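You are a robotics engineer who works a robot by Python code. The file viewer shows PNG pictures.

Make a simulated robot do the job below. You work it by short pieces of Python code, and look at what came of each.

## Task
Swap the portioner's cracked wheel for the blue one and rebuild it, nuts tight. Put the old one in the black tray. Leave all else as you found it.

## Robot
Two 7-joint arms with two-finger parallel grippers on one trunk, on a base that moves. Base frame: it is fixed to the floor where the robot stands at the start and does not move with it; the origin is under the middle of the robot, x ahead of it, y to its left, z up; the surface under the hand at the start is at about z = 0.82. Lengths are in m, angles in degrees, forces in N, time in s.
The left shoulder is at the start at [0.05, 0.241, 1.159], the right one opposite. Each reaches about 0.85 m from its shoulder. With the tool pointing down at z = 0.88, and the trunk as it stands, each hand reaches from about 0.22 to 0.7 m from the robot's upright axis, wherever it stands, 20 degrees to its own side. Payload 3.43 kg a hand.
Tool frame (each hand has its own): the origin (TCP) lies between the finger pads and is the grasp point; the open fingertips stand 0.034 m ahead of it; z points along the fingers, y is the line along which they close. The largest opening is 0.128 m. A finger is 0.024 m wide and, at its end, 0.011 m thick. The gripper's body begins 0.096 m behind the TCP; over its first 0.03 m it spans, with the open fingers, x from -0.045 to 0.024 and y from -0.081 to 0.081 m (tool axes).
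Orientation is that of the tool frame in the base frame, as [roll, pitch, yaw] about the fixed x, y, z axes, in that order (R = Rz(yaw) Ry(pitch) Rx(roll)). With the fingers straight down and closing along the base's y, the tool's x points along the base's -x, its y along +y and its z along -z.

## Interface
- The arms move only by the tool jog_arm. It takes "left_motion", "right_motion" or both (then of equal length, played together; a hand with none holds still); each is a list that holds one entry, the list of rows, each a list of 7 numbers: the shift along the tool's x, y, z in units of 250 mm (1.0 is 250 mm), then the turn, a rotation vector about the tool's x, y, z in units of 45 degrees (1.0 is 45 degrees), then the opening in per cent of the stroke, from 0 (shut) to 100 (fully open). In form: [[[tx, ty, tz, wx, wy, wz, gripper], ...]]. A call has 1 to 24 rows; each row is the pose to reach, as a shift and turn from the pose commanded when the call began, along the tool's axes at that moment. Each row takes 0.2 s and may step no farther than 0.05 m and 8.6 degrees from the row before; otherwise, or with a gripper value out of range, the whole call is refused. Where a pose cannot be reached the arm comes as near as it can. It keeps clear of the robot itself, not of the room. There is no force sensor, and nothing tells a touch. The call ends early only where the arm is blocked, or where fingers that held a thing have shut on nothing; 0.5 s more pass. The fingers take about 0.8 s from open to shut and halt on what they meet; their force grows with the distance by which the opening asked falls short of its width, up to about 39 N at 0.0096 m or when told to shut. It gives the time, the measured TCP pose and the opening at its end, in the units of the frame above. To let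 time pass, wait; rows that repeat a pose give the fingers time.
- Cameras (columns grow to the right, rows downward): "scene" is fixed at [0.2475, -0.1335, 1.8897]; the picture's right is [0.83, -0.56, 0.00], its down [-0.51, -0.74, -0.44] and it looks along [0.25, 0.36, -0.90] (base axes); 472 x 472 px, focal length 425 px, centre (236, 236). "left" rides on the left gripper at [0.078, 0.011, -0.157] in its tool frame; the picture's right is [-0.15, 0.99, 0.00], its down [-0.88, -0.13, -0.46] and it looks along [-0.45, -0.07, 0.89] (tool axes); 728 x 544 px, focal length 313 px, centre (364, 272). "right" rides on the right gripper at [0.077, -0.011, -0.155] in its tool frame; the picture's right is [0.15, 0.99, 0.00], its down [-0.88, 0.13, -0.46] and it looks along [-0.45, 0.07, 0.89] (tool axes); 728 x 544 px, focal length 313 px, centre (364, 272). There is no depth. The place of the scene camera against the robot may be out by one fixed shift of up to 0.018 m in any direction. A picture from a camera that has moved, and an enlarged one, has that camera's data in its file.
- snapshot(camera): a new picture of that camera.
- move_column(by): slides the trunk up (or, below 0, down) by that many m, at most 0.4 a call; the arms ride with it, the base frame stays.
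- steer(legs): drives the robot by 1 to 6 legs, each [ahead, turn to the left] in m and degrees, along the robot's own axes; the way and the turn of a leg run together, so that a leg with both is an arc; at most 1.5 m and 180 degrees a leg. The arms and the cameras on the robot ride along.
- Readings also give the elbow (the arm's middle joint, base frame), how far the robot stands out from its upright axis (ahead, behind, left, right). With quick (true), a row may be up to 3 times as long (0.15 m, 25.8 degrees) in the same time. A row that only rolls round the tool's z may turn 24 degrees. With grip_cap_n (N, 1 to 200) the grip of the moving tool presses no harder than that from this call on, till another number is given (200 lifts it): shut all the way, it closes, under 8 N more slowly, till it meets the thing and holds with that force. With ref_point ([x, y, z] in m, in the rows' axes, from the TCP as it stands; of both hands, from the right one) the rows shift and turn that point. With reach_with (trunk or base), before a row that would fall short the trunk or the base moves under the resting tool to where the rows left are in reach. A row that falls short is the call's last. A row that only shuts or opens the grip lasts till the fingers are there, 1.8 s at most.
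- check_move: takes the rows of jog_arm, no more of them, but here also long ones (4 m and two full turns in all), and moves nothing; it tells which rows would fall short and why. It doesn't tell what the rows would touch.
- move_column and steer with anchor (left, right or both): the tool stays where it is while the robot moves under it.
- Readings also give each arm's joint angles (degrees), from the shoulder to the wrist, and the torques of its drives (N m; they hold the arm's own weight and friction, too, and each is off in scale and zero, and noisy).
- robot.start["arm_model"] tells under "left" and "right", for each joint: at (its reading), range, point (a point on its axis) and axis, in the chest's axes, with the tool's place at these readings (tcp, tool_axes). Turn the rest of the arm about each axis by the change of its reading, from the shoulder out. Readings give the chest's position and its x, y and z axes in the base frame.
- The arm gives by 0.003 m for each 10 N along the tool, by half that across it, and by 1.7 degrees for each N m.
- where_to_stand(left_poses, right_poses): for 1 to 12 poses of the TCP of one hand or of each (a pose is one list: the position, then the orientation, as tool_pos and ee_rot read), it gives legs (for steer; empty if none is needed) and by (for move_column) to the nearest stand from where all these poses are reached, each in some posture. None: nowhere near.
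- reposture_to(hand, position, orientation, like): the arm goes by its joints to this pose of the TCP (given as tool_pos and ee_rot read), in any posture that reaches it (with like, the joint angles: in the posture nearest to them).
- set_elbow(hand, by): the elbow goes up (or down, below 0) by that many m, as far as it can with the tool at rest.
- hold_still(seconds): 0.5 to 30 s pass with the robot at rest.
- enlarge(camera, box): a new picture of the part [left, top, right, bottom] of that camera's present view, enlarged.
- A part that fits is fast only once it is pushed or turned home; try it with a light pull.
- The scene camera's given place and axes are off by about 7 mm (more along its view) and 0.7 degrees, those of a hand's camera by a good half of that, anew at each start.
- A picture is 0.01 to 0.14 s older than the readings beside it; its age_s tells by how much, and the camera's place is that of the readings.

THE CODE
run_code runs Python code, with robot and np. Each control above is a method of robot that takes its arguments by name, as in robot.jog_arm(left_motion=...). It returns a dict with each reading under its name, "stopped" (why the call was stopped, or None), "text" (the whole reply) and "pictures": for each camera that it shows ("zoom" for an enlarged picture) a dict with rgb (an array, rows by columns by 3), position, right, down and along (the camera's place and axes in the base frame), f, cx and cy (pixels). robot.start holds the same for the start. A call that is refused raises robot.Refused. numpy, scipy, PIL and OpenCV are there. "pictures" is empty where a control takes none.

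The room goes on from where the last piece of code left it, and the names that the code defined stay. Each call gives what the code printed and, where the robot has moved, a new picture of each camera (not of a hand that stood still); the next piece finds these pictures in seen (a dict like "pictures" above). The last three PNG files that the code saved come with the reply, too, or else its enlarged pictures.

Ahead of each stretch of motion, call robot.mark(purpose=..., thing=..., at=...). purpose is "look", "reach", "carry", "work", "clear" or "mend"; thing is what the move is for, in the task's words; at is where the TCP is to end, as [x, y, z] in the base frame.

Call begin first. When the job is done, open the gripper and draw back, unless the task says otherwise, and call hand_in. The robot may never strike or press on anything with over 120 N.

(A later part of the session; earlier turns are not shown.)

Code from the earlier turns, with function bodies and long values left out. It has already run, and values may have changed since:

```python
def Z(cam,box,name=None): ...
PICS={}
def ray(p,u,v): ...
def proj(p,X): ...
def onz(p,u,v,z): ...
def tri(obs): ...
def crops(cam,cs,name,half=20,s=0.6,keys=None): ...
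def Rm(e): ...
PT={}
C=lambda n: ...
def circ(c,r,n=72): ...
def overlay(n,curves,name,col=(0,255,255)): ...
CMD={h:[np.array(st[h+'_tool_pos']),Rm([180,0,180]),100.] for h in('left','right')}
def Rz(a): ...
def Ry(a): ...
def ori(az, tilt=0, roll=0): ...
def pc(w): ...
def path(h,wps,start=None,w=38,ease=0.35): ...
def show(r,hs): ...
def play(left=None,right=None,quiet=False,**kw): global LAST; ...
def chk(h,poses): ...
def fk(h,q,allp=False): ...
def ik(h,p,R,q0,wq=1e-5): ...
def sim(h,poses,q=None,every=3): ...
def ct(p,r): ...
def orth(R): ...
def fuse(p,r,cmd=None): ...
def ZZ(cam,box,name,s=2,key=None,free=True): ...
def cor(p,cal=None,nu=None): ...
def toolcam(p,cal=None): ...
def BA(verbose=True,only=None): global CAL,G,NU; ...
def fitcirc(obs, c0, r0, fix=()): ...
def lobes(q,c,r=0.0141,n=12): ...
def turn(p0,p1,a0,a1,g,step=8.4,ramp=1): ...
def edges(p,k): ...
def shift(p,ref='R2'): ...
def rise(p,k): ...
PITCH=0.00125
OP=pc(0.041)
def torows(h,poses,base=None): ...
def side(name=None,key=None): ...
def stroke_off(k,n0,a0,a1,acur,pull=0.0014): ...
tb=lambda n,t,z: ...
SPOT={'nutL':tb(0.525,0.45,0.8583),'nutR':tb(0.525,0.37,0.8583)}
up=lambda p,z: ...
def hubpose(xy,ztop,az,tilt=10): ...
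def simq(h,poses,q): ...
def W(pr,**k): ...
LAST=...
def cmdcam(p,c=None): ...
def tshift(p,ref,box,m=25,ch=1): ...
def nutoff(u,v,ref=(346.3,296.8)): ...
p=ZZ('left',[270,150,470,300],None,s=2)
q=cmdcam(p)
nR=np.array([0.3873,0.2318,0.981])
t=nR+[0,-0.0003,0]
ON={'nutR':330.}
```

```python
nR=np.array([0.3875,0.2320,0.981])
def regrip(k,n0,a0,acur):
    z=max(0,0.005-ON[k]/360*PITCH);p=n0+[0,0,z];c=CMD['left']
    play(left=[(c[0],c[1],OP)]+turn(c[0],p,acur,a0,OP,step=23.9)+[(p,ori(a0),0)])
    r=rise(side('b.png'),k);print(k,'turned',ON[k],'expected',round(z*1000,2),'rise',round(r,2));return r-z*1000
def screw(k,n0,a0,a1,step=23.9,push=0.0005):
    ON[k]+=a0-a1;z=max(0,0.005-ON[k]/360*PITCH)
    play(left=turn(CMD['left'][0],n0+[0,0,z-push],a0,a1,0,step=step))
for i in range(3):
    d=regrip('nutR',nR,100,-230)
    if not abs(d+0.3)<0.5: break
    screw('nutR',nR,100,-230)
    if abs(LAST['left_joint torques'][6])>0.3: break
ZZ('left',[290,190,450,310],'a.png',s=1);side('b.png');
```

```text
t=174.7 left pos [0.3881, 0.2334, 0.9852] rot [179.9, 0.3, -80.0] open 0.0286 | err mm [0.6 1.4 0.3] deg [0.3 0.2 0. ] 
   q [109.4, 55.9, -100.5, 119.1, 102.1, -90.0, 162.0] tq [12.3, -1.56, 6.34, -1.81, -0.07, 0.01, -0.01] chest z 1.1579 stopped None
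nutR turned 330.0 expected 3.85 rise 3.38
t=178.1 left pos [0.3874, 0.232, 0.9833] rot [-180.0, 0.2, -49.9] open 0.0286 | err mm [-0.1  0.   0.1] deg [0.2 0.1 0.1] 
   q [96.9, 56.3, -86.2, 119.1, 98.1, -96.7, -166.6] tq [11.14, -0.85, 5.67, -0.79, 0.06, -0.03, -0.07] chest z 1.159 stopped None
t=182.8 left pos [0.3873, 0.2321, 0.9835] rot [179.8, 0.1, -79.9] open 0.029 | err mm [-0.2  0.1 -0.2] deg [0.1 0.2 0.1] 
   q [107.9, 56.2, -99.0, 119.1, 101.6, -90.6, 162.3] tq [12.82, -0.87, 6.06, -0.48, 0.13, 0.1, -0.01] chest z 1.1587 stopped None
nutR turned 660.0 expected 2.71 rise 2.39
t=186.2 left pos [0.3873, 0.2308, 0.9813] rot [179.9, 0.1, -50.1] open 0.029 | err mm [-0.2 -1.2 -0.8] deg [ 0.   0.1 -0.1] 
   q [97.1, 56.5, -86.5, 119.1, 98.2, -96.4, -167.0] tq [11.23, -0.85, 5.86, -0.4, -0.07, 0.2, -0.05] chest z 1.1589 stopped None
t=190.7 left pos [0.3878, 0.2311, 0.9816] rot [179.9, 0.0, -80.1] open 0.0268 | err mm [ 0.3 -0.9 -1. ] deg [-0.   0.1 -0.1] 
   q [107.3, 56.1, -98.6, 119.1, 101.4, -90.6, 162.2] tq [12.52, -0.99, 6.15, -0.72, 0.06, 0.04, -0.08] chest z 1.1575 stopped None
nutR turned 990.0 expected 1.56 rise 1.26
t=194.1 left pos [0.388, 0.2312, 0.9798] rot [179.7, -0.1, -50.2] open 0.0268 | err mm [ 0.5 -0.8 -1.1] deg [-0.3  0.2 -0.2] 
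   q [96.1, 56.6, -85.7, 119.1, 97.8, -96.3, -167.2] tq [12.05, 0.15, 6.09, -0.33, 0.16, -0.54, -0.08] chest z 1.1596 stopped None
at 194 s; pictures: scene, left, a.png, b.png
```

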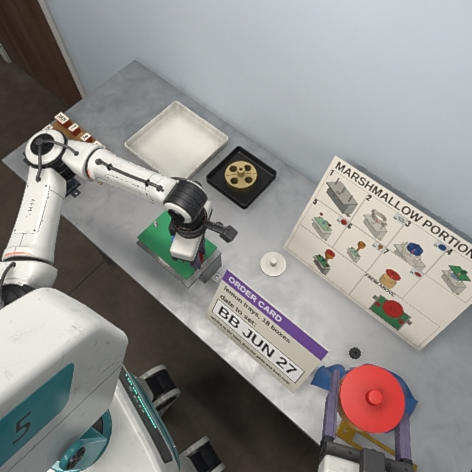

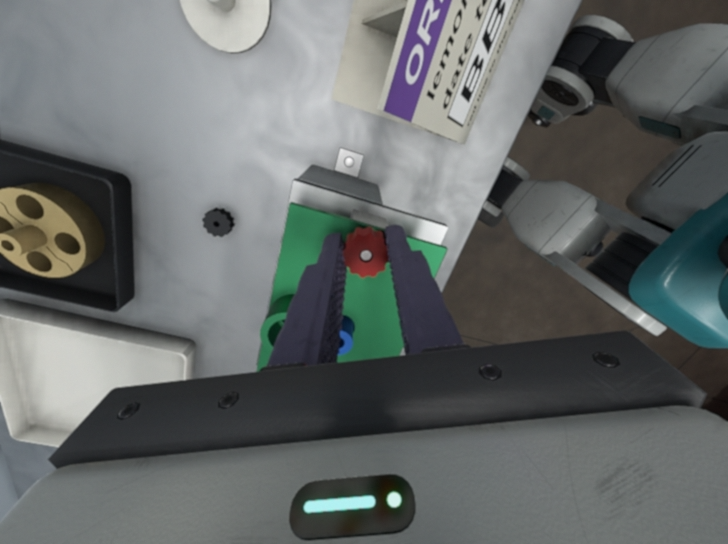

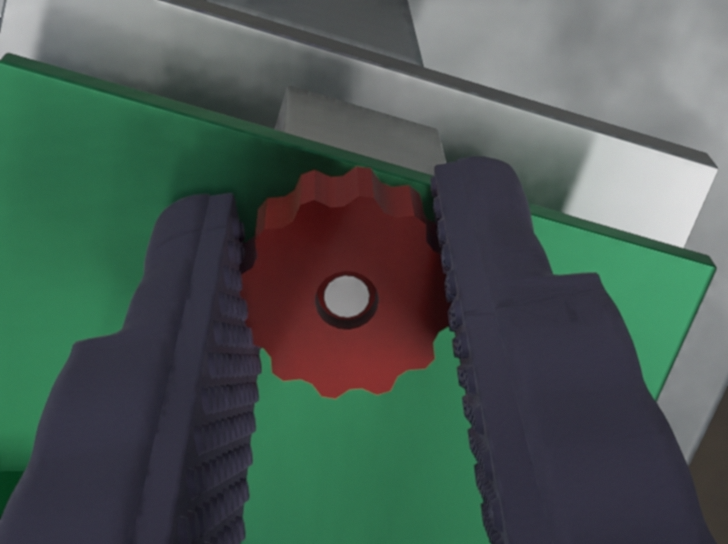

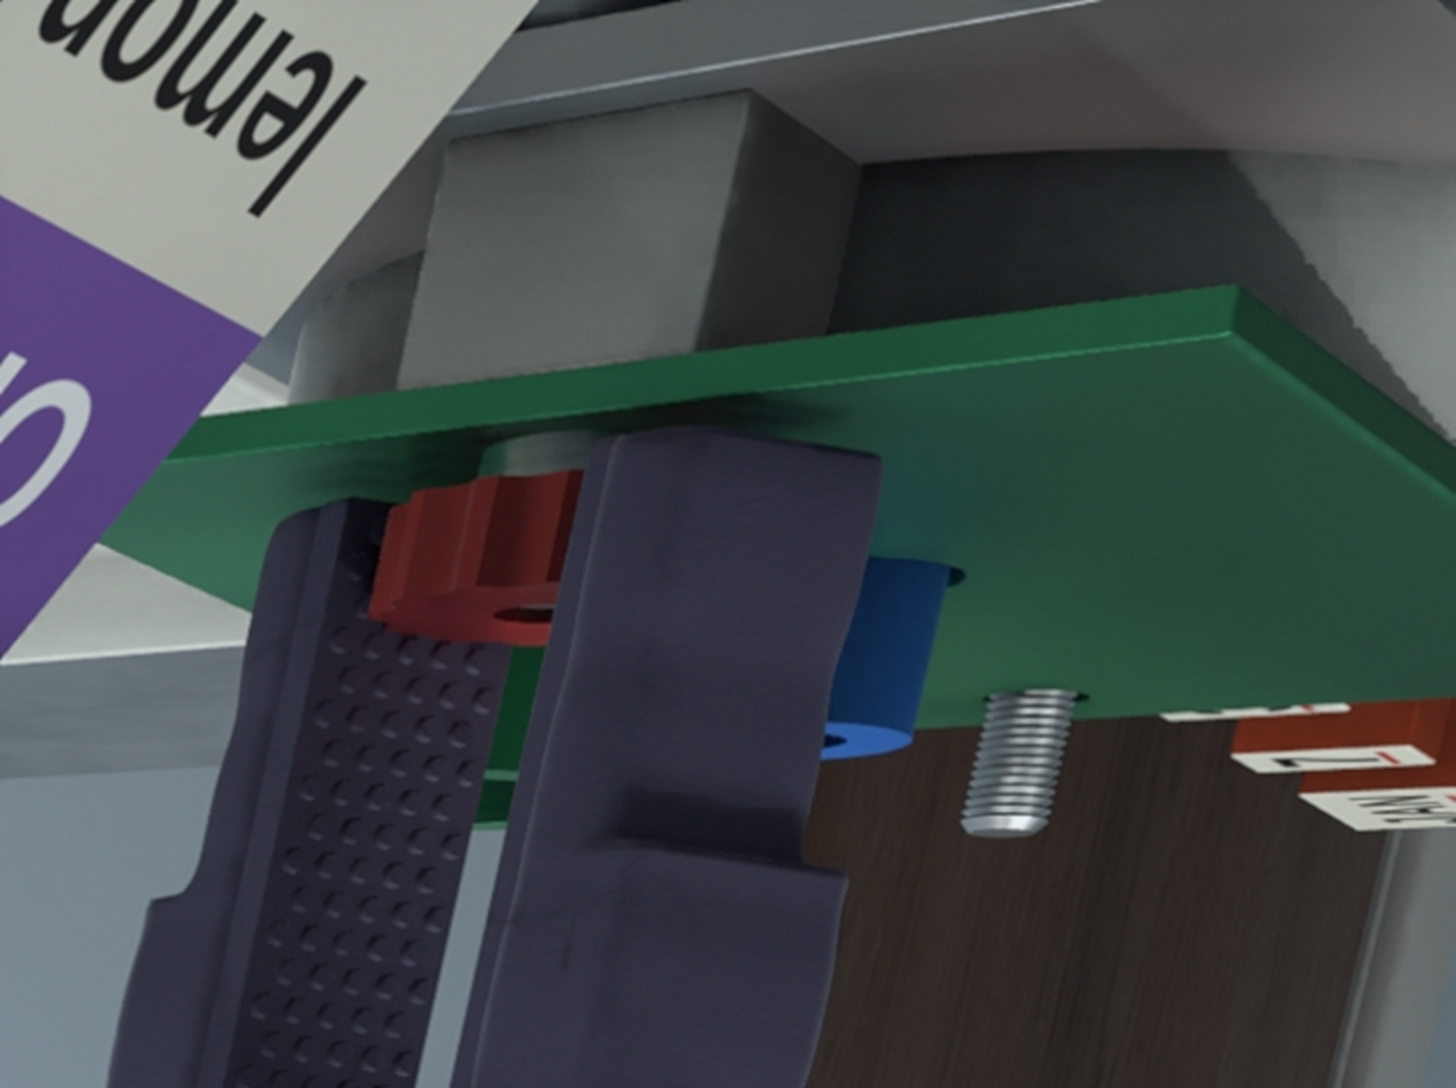

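```python
regrip('nutR',nR,10,-230)
def phase():
    p=ZZ('left',[290,190,450,310],'a.png',s=1);q=toolcam(p)
    im=p['rgb'].astype(float);best=None
    for dx in np.arange(-0.001,0.00101,0.00025):
        for dy in np.arange(-0.0005,0.00051,0.00025):
            ph,m=lobes(q,[dx,dy,0.0203])
            if best is None or m[1]>best[0]: best=(m[1],ph)
    return best[1]
print('phase',phase())
a=10
for da in (105,15,10,10):
    screw('nutR',nR,a,a-da,step=20 if da>30 else 8,push=0.0002);a-=da
    print('  ON',ON['nutR'],'phase',phase())
    if abs(LAST['left_joint torques'][6])>0.3: break
side('b.png');
```

```text
t=198.3 left pos [0.3871, 0.2323, 0.9809] rot [179.9, 0.1, -169.7] open 0.0285 | err mm [-0.4  0.3 -0.5] deg [ 0.1 -0.1  0.3] 
   q [105.1, 56.6, -96.1, 119.5, 100.3, -91.6, 72.9] tq [12.54, -0.8, 6.28, -0.81, 0.0, 0.05, -0.04] chest z 1.1594 stopped None
nutR turned 1320.0 expected 0.42 rise nan
phase 18.5
t=200.1 left pos [0.3887, 0.2327, 0.9814] rot [179.9, 0.1, 85.0] open 0.0285 | err mm [1.2 0.7 0.5] deg [-0.1 -0.1  0. ] 
   q [100.8, 56.8, -91.2, 119.3, 99.1, -93.9, -32.2] tq [12.18, -0.79, 6.48, -1.08, -0.02, -0.06, -0.08] chest z 1.1591 stopped None
  ON 1425.0 phase 18.2
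t=201.0 left pos [0.3888, 0.2327, 0.9813] rot [-180.0, 0.0, 69.9] open 0.0285 | err mm [1.3 0.7 0.5] deg [ 0.   0.  -0.1] 
   q [99.8, 56.7, -90.0, 119.3, 98.8, -94.5, -47.2] tq [12.01, -1.64, 6.64, -0.31, 0.34, 0.44, -0.16] chest z 1.1591 stopped None
  ON 1440.0 phase 18.4
t=201.7 left pos [0.3889, 0.2326, 0.9813] rot [-180.0, 0.0, 60.4] open 0.0285 | err mm [1.4 0.6 0.5] deg [0.  0.  0.4] 
   q [99.2, 56.7, -89.3, 119.2, 98.6, -94.9, -56.8] tq [11.06, -1.52, 5.96, 0.25, 0.33, 0.49, -0.27] chest z 1.1592 stopped None
  ON 1450.0 phase 18.3
t=202.4 left pos [0.3868, 0.2326, 0.9806] rot [-179.9, 0.0, 50.1] open 0.0281 | err mm [-0.7  0.6 -0.2] deg [0.1 0.1 0.1] 
   q [99.9, 56.6, -90.1, 119.4, 98.8, -94.5, -66.7] tq [12.23, -0.83, 6.61, -0.95, -0.07, 0.16, -0.26] chest z 1.1592 stopped None
  ON 1460.0 phase 14.7
at 202 s; pictures: scene, left, a.png, b.png
```

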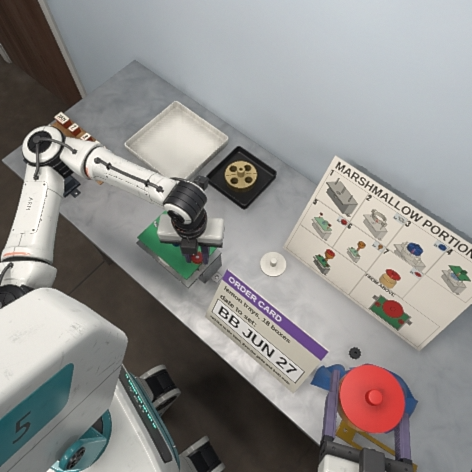

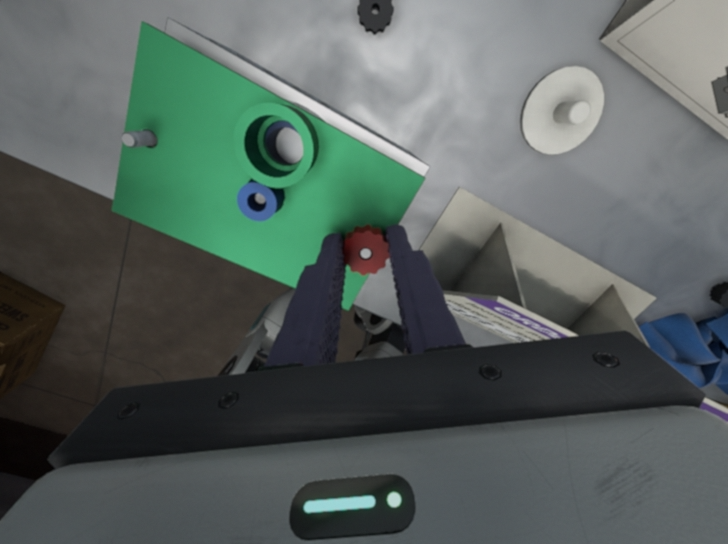

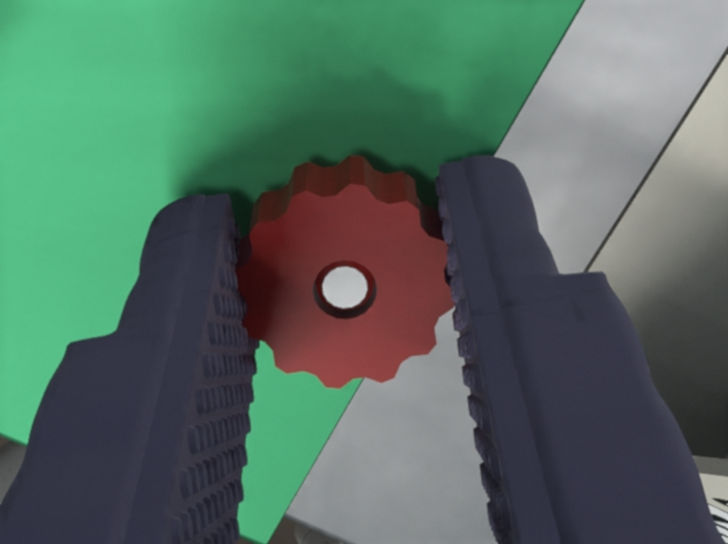

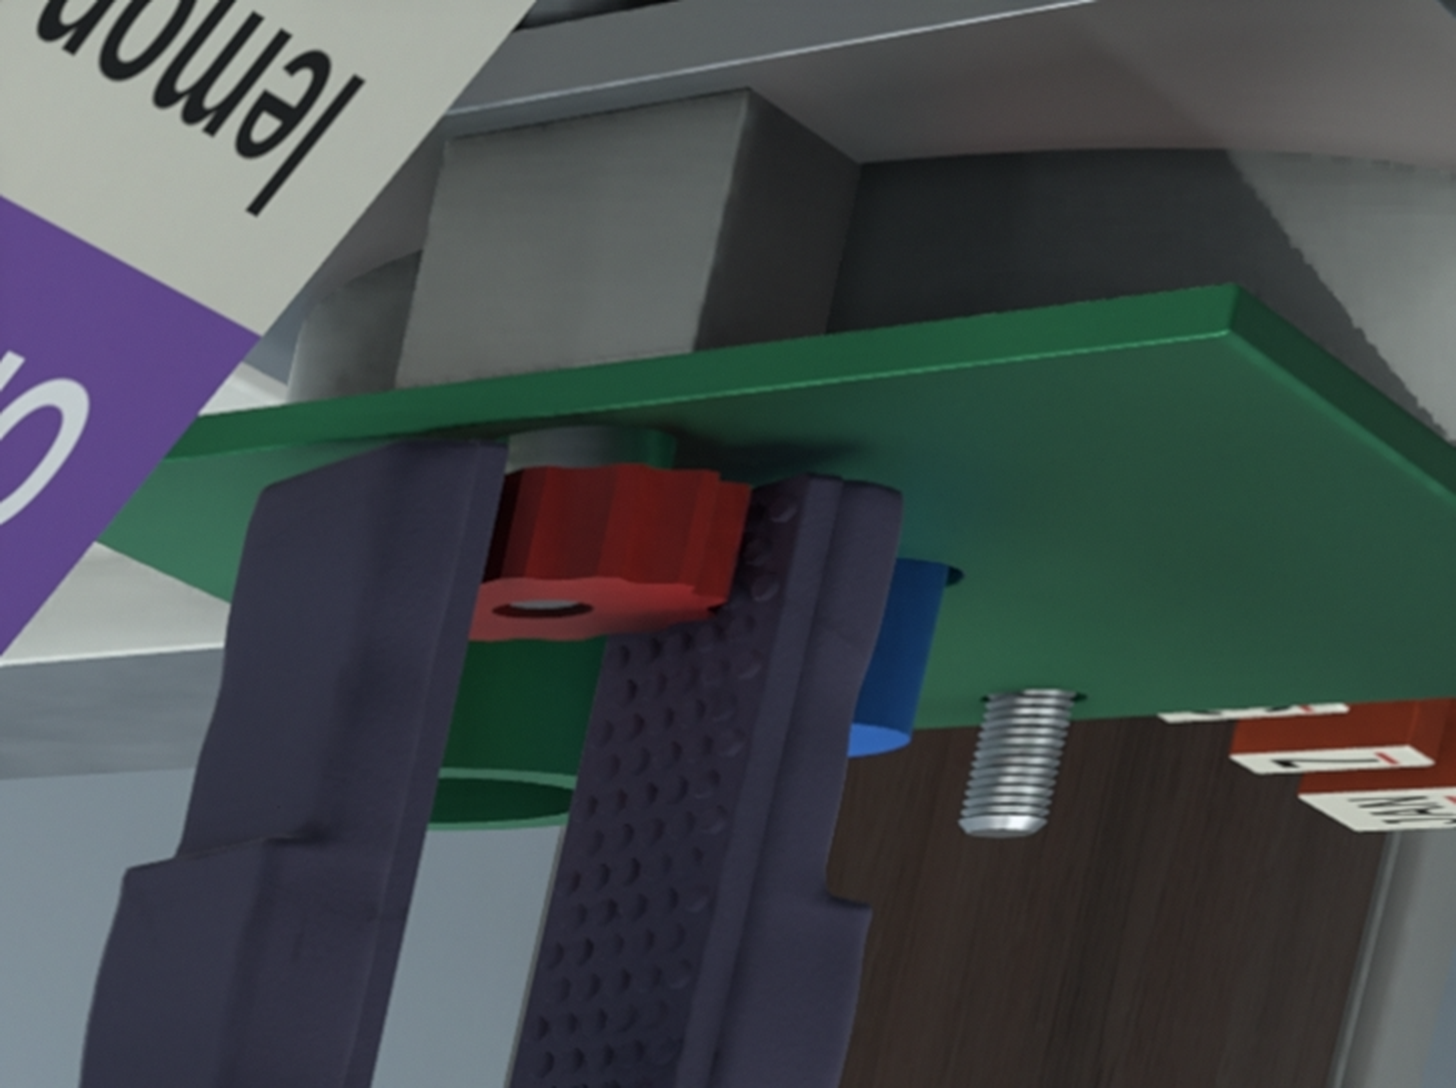

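```python
ON['nutR']+=15
play(left=turn(CMD['left'][0],CMD['left'][0],a,a-15,0,step=6),grip_cap_n=200);a-=15
print('  ON',ON['nutR'],'phase',phase());side('b.png');
```

```text
t=203.5 left pos [0.3867, 0.2328, 0.9806] rot [-180.0, 0.0, 35.7] open 0.027 | err mm [-0.8  0.8 -0.2] deg [0.  0.  0.7] 
   q [98.9, 56.6, -89.0, 119.3, 98.5, -95.0, -81.2] tq [12.31, -1.0, 6.65, -0.26, -0.06, -0.17, -0.49] chest z 1.1592 stopped None
  ON 1475.0 phase 5.6
at 204 s; pictures: scene, left, a.png, b.png
```

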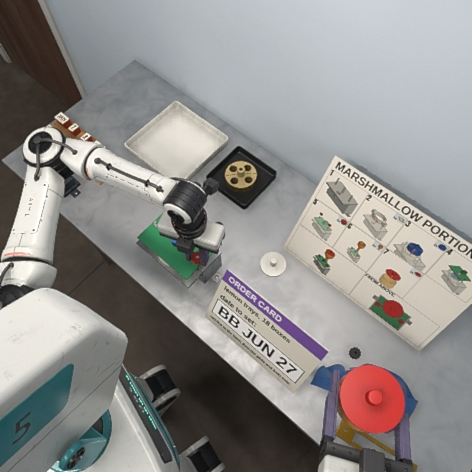

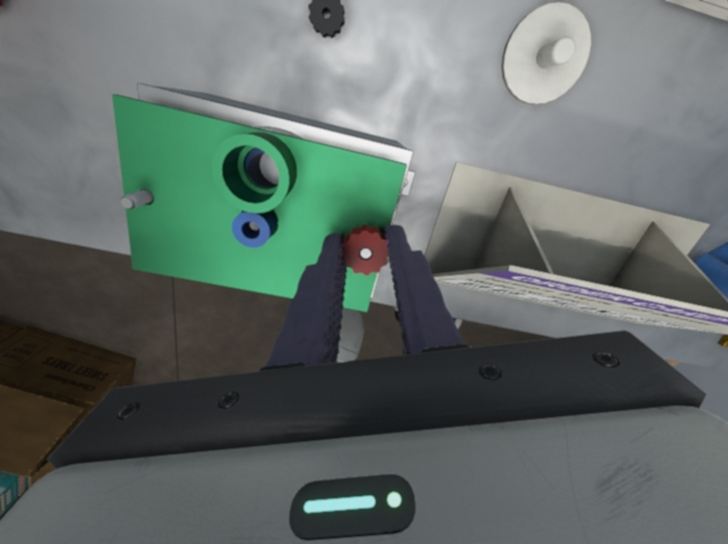

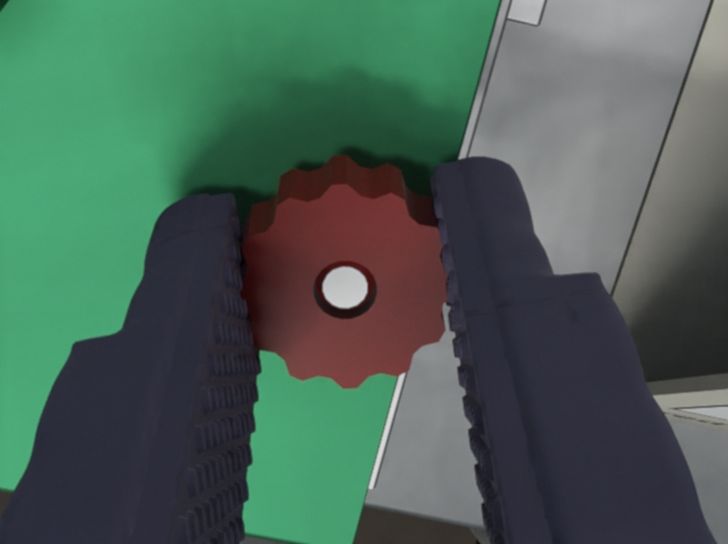

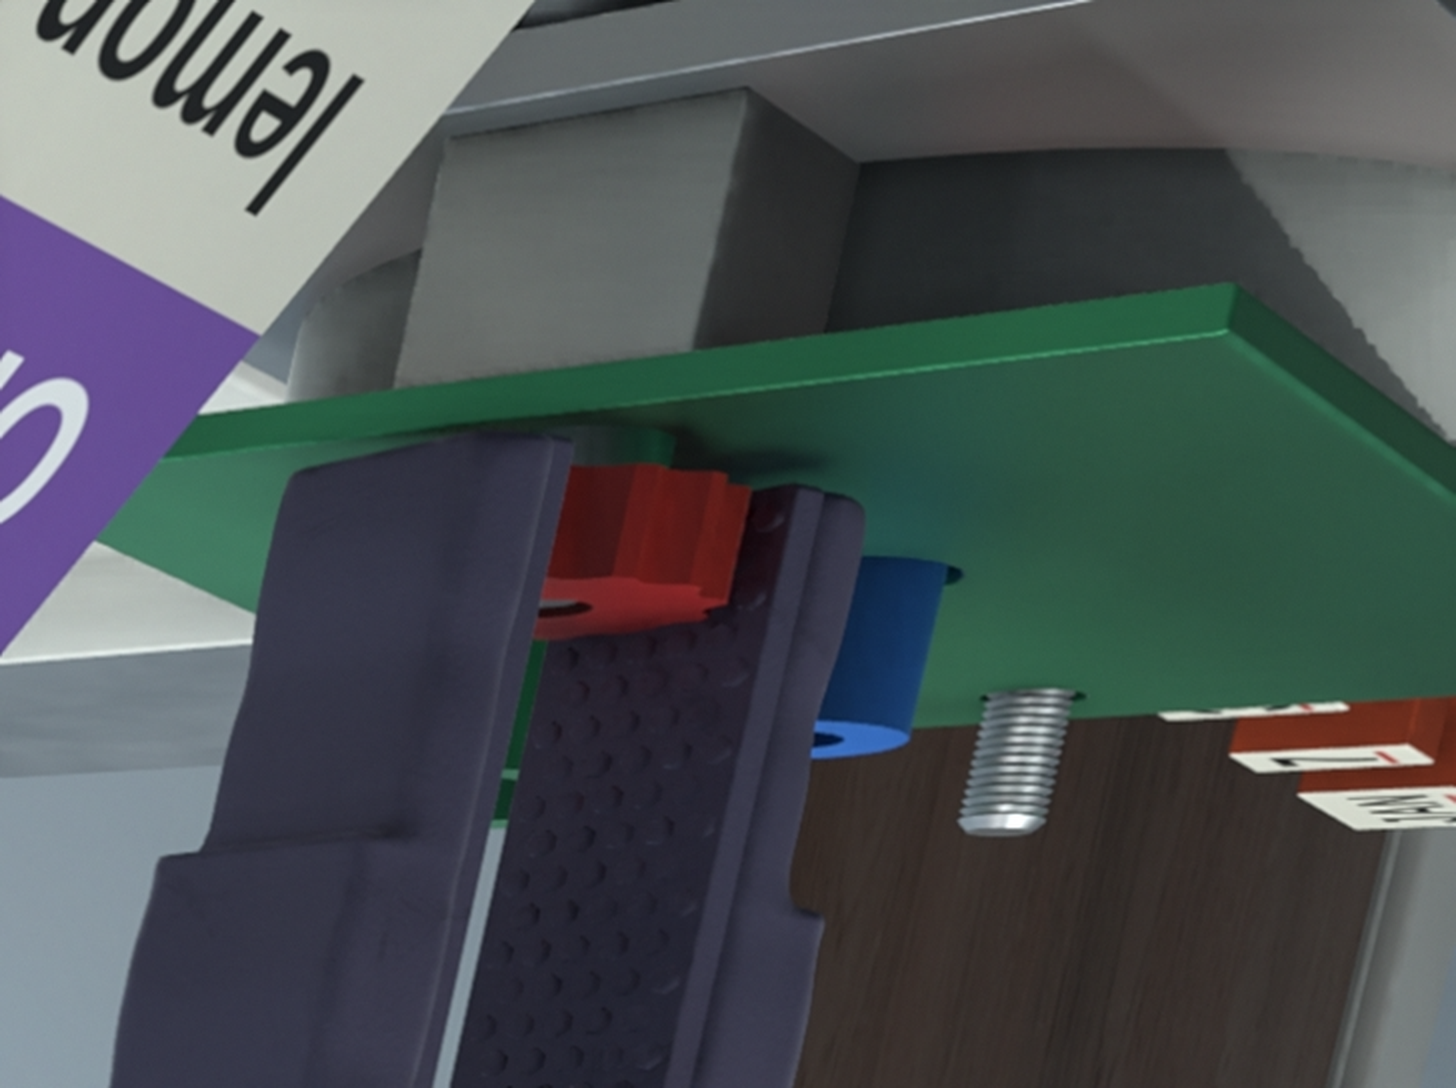

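```python
ON['nutR']+=15
play(left=turn(CMD['left'][0],CMD['left'][0],a,a-15,0,step=6));a-=15
print('  ON',ON['nutR'],'phase',phase());side('b.png');
```

```text
t=204.6 left pos [0.3869, 0.233, 0.9806] rot [-179.9, 0.0, 21.0] open 0.0269 | err mm [-0.6  1.  -0.2] deg [0.1 0.  1. ] 
   q [97.9, 56.6, -87.8, 119.3, 98.2, -95.6, -95.9] tq [12.41, -0.71, 6.64, -0.38, -0.05, -0.09, -0.8] chest z 1.1592 stopped None
  ON 1490.0 phase 4.1
at 205 s; pictures: scene, left, a.png, b.png
```

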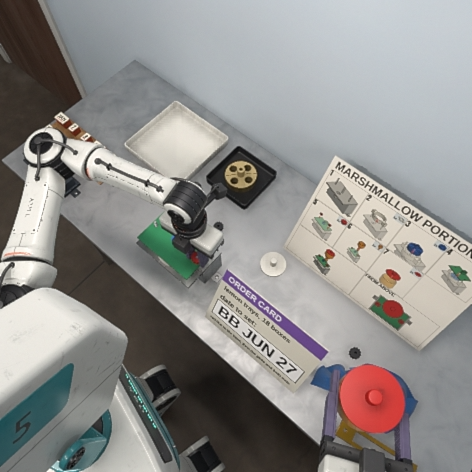

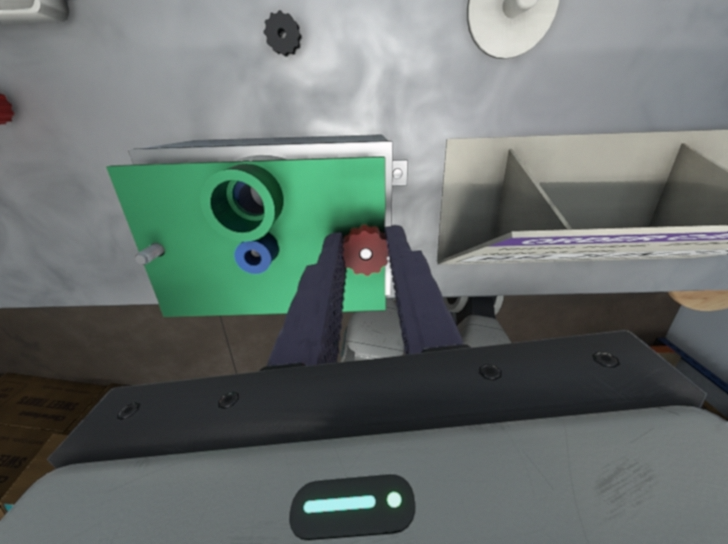

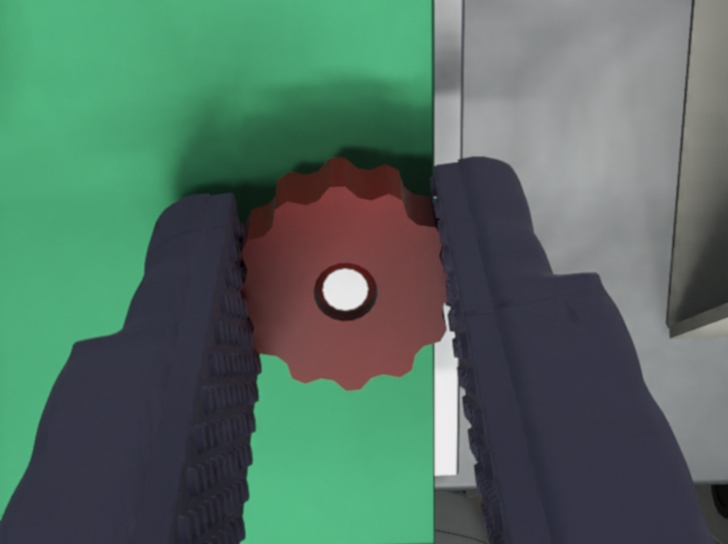

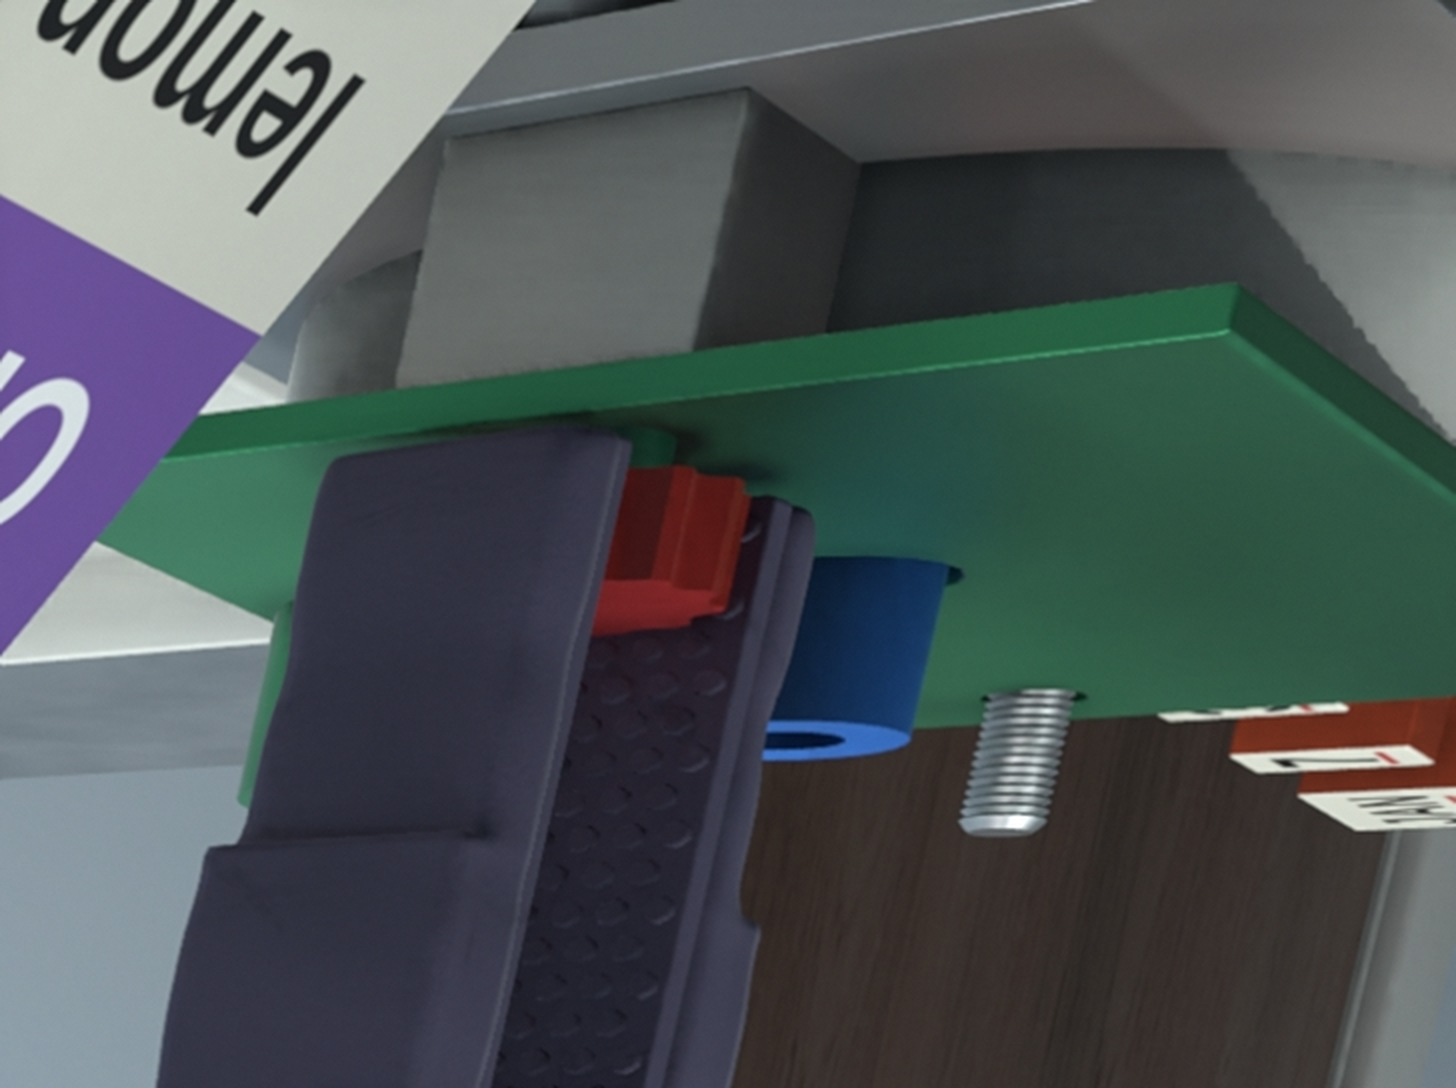

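```python
c=CMD['left'];s=SPOT['nutL']+[0.0003,0.0001,-0.0001]
ps=path('left',[dict(p=up(nR,1.002),v=0.1),dict(p=up(nR,1.03),R=ori(a+8),b=0.018),dict(p=up(nR*0.1+s*0.9,1.02),R=ori(-62),g=pc(0.046),b=0.06),dict(p=up(s,0.89),R=ori(-26.7),b=0.01),dict(p=s,v=0.07)],start=[c[0],c[1],OP],w=41)
r=chk('left',ps[::2]+[ps[-1]]);assert 'every row' in r['text']
robot.mark(purpose='clear',thing='right nut',at=list(map(float,c[0])))
play(left=[(c[0],c[1],OP)]);print('phase',phase())
robot.mark(purpose='reach',thing='left nut',at=list(map(float,s)))
play(left=ps)
ZZ('left',[290,190,450,310],'a.png',s=1);print(rise(side('b.png',key='RnRtight'),'nutR'))
p=ZZ('scene',[130,200,220,290],'c.png',key='S6');print(lobes(cor(p),PT['nutR']))
```

```text
every row is in reach
t=205.3 left pos [0.387, 0.233, 0.9806] rot [-180.0, 0.1, 19.9] open 0.0406 | err mm [-0.5  1.  -0.2] deg [-0.   0.1 -0.1] 
   q [97.9, 56.6, -87.8, 119.3, 98.2, -95.6, -96.9] tq [12.44, -0.81, 6.32, -0.74, -0.01, 0.04, -0.05] chest z 1.1592 stopped None
phase 3.2
t=210.2 left pos [0.3971, 0.5671, 0.8579] rot [-179.9, -0.2, 152.9] open 0.0441 | err mm [ 1.5 -0.4 -0.3] deg [ 0.   0.2 -0.4] 
   q [89.1, 83.7, -100.9, 83.9, 91.2, -78.5, -27.0] tq [8.8, 0.56, 6.88, -0.29, -0.03, 0.1, -0.05] chest z 1.1595 stopped None
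-0.034052397373235656
(np.float64(17.0), array([11.3, 30.9,  8.8]))
at 210 s; pictures: scene, left, a.png, b.png, c.png
```

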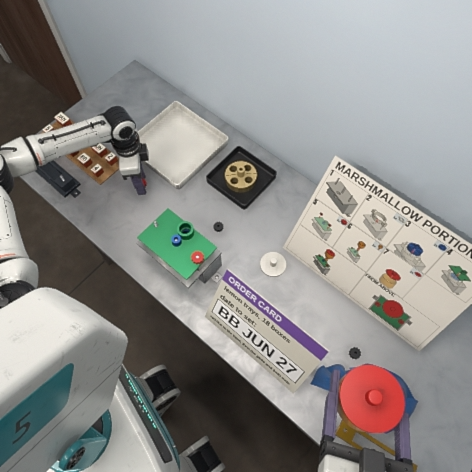

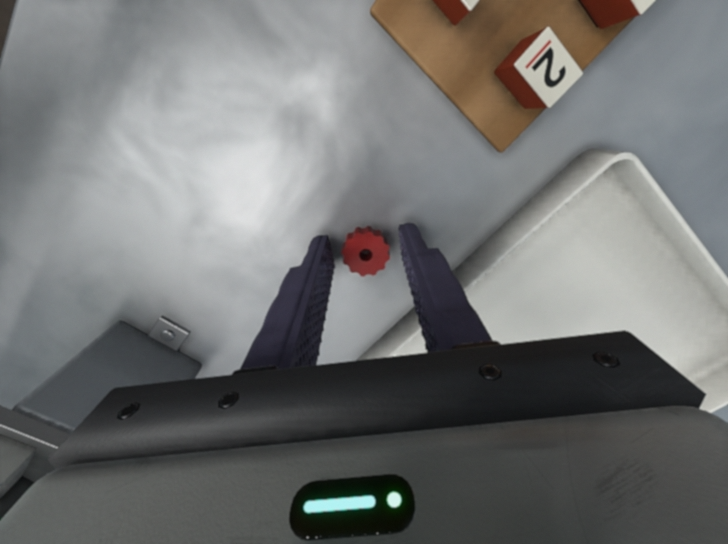

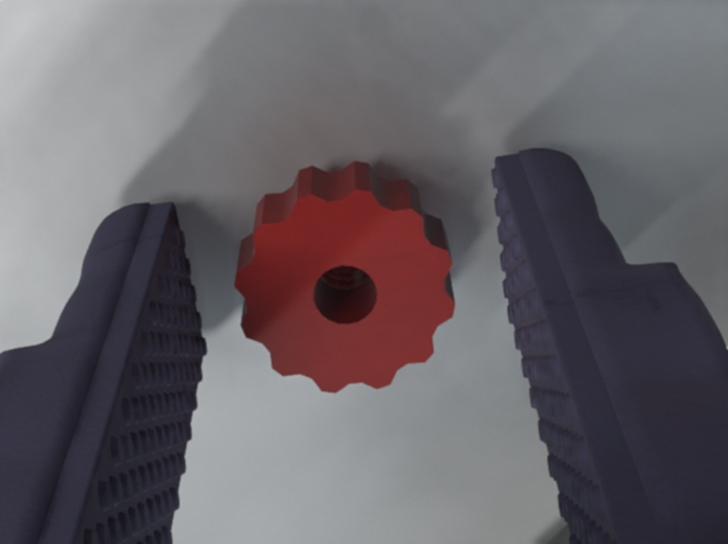

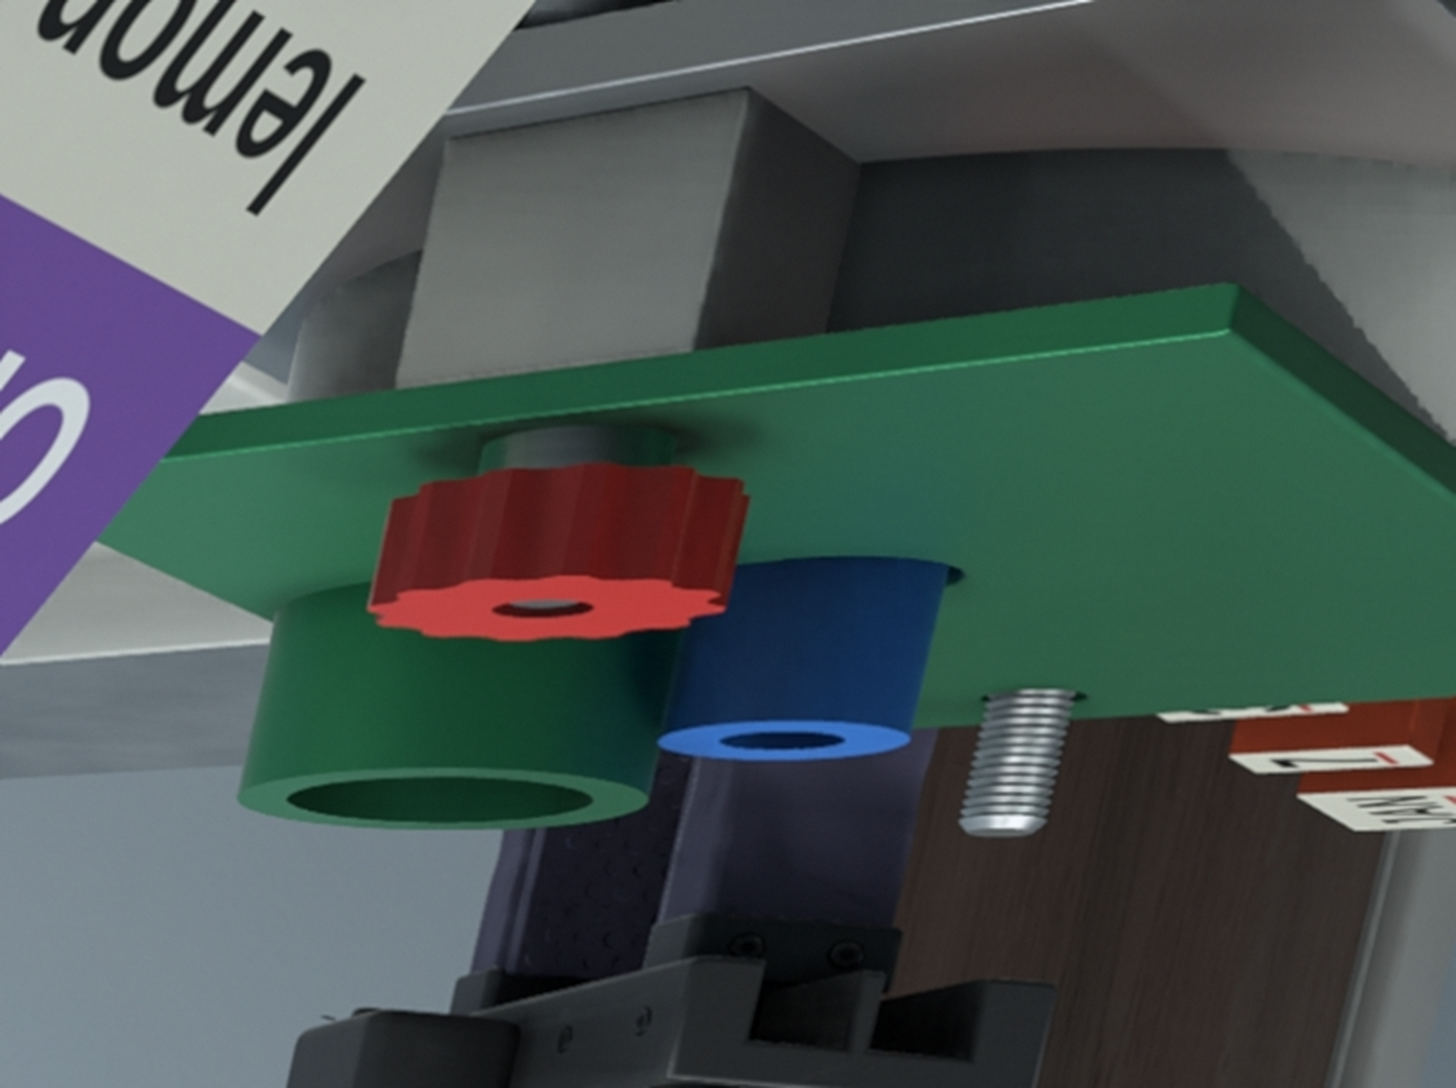

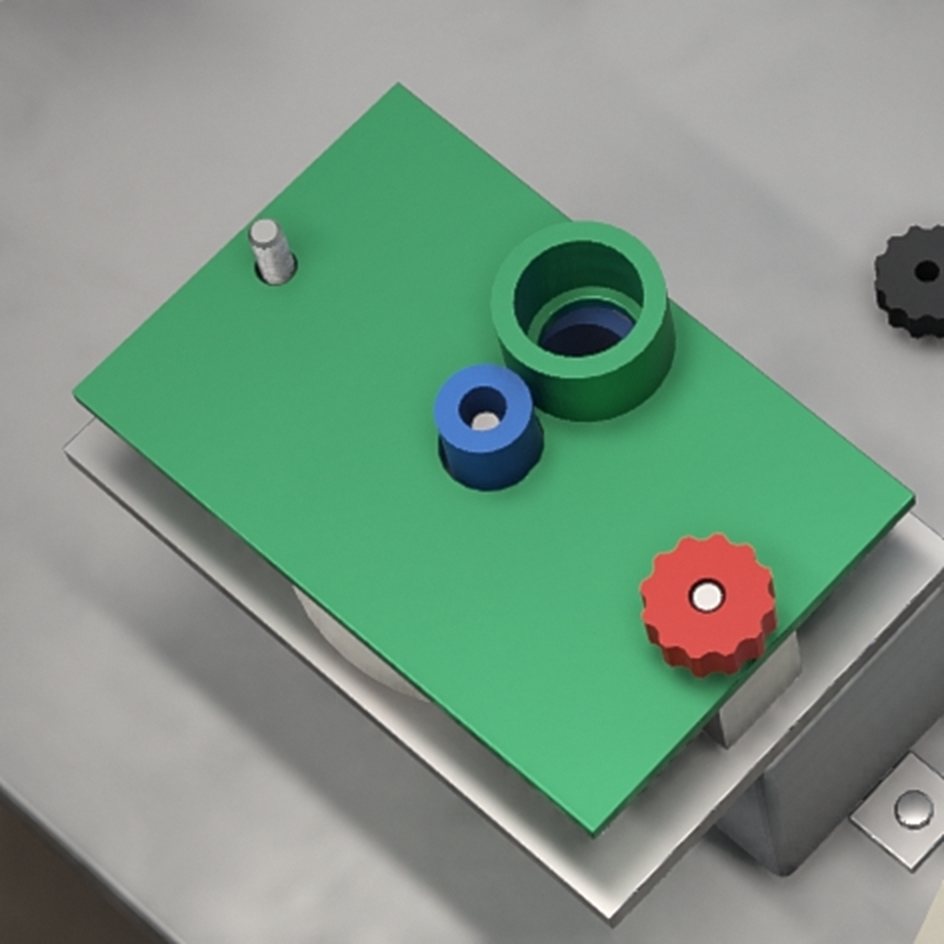

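```python
d=nutoff(345,294.5,ref=(346,295.5));print(d)
g=s+d;R=ori(-26.7)
nL=np.array([0.3523,0.3669,0.981])
ps=path('left',[dict(p=up(g,0.88),v=0.1,b=0.008),dict(p=up(g*0.75+nL*0.25,1.025),R=ori(50),b=0.05),dict(p=up(nL,1.025),R=ori(120),b=0.015),dict(p=up(nL,1.001),v=0.06)],start=[g,R,0],w=41)
r=chk('left',ps[::2]+[(up(nL,0.986),ori(a),0) for a in(120,0,-100,-200,-210)]);assert 'every row' in r['text']
robot.mark(purpose='carry',thing='left nut',at=list(map(float,up(nL,0.986))))
play(left=[(g,R,pc(0.04)),(g,R,0)])
assert 0.025<LAST['left_opening']<0.031
play(left=ps)
side('b.png');p=ZZ('left',[220,90,520,315],None,s=2,key='LnL1');q=cmdcam(p)
overlay(q,[circ(PT['sock'],0.0195),circ(PT['axle'],0.003),circ(up(PT['nutL'],0.943),0.0047),circ(up(PT['nutL'],0.9807),0.0042)],'a.png')
```

```text
[-0.0002 -0.      0.    ]
every row is in reach
t=211.2 left pos [0.3944, 0.5678, 0.8572] rot [-179.9, -0.3, 153.5] open 0.027 | err mm [-1.   0.4 -1. ] deg [0.  0.3 0.2] 
   q [89.0, 83.9, -100.8, 83.9, 91.2, -78.5, -26.5] tq [9.28, -0.15, 6.74, -0.13, -0.01, -0.01, -0.03] chest z 1.1595 stopped None
t=216.2 left pos [0.3526, 0.3673, 1.001] rot [179.6, -0.2, -60.3] open 0.027 | err mm [0.3 0.4 0. ] deg [-0.4  0.2 -0.3] 
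   q [102.2, 80.8, -87.6, 120.5, 99.4, -101.4, 160.4] tq [8.67, -1.02, 6.09, -0.58, -0.04, 0.11, -0.04] chest z 1.1594 stopped None
at 216 s; pictures: scene, left, b.png, a.png
```

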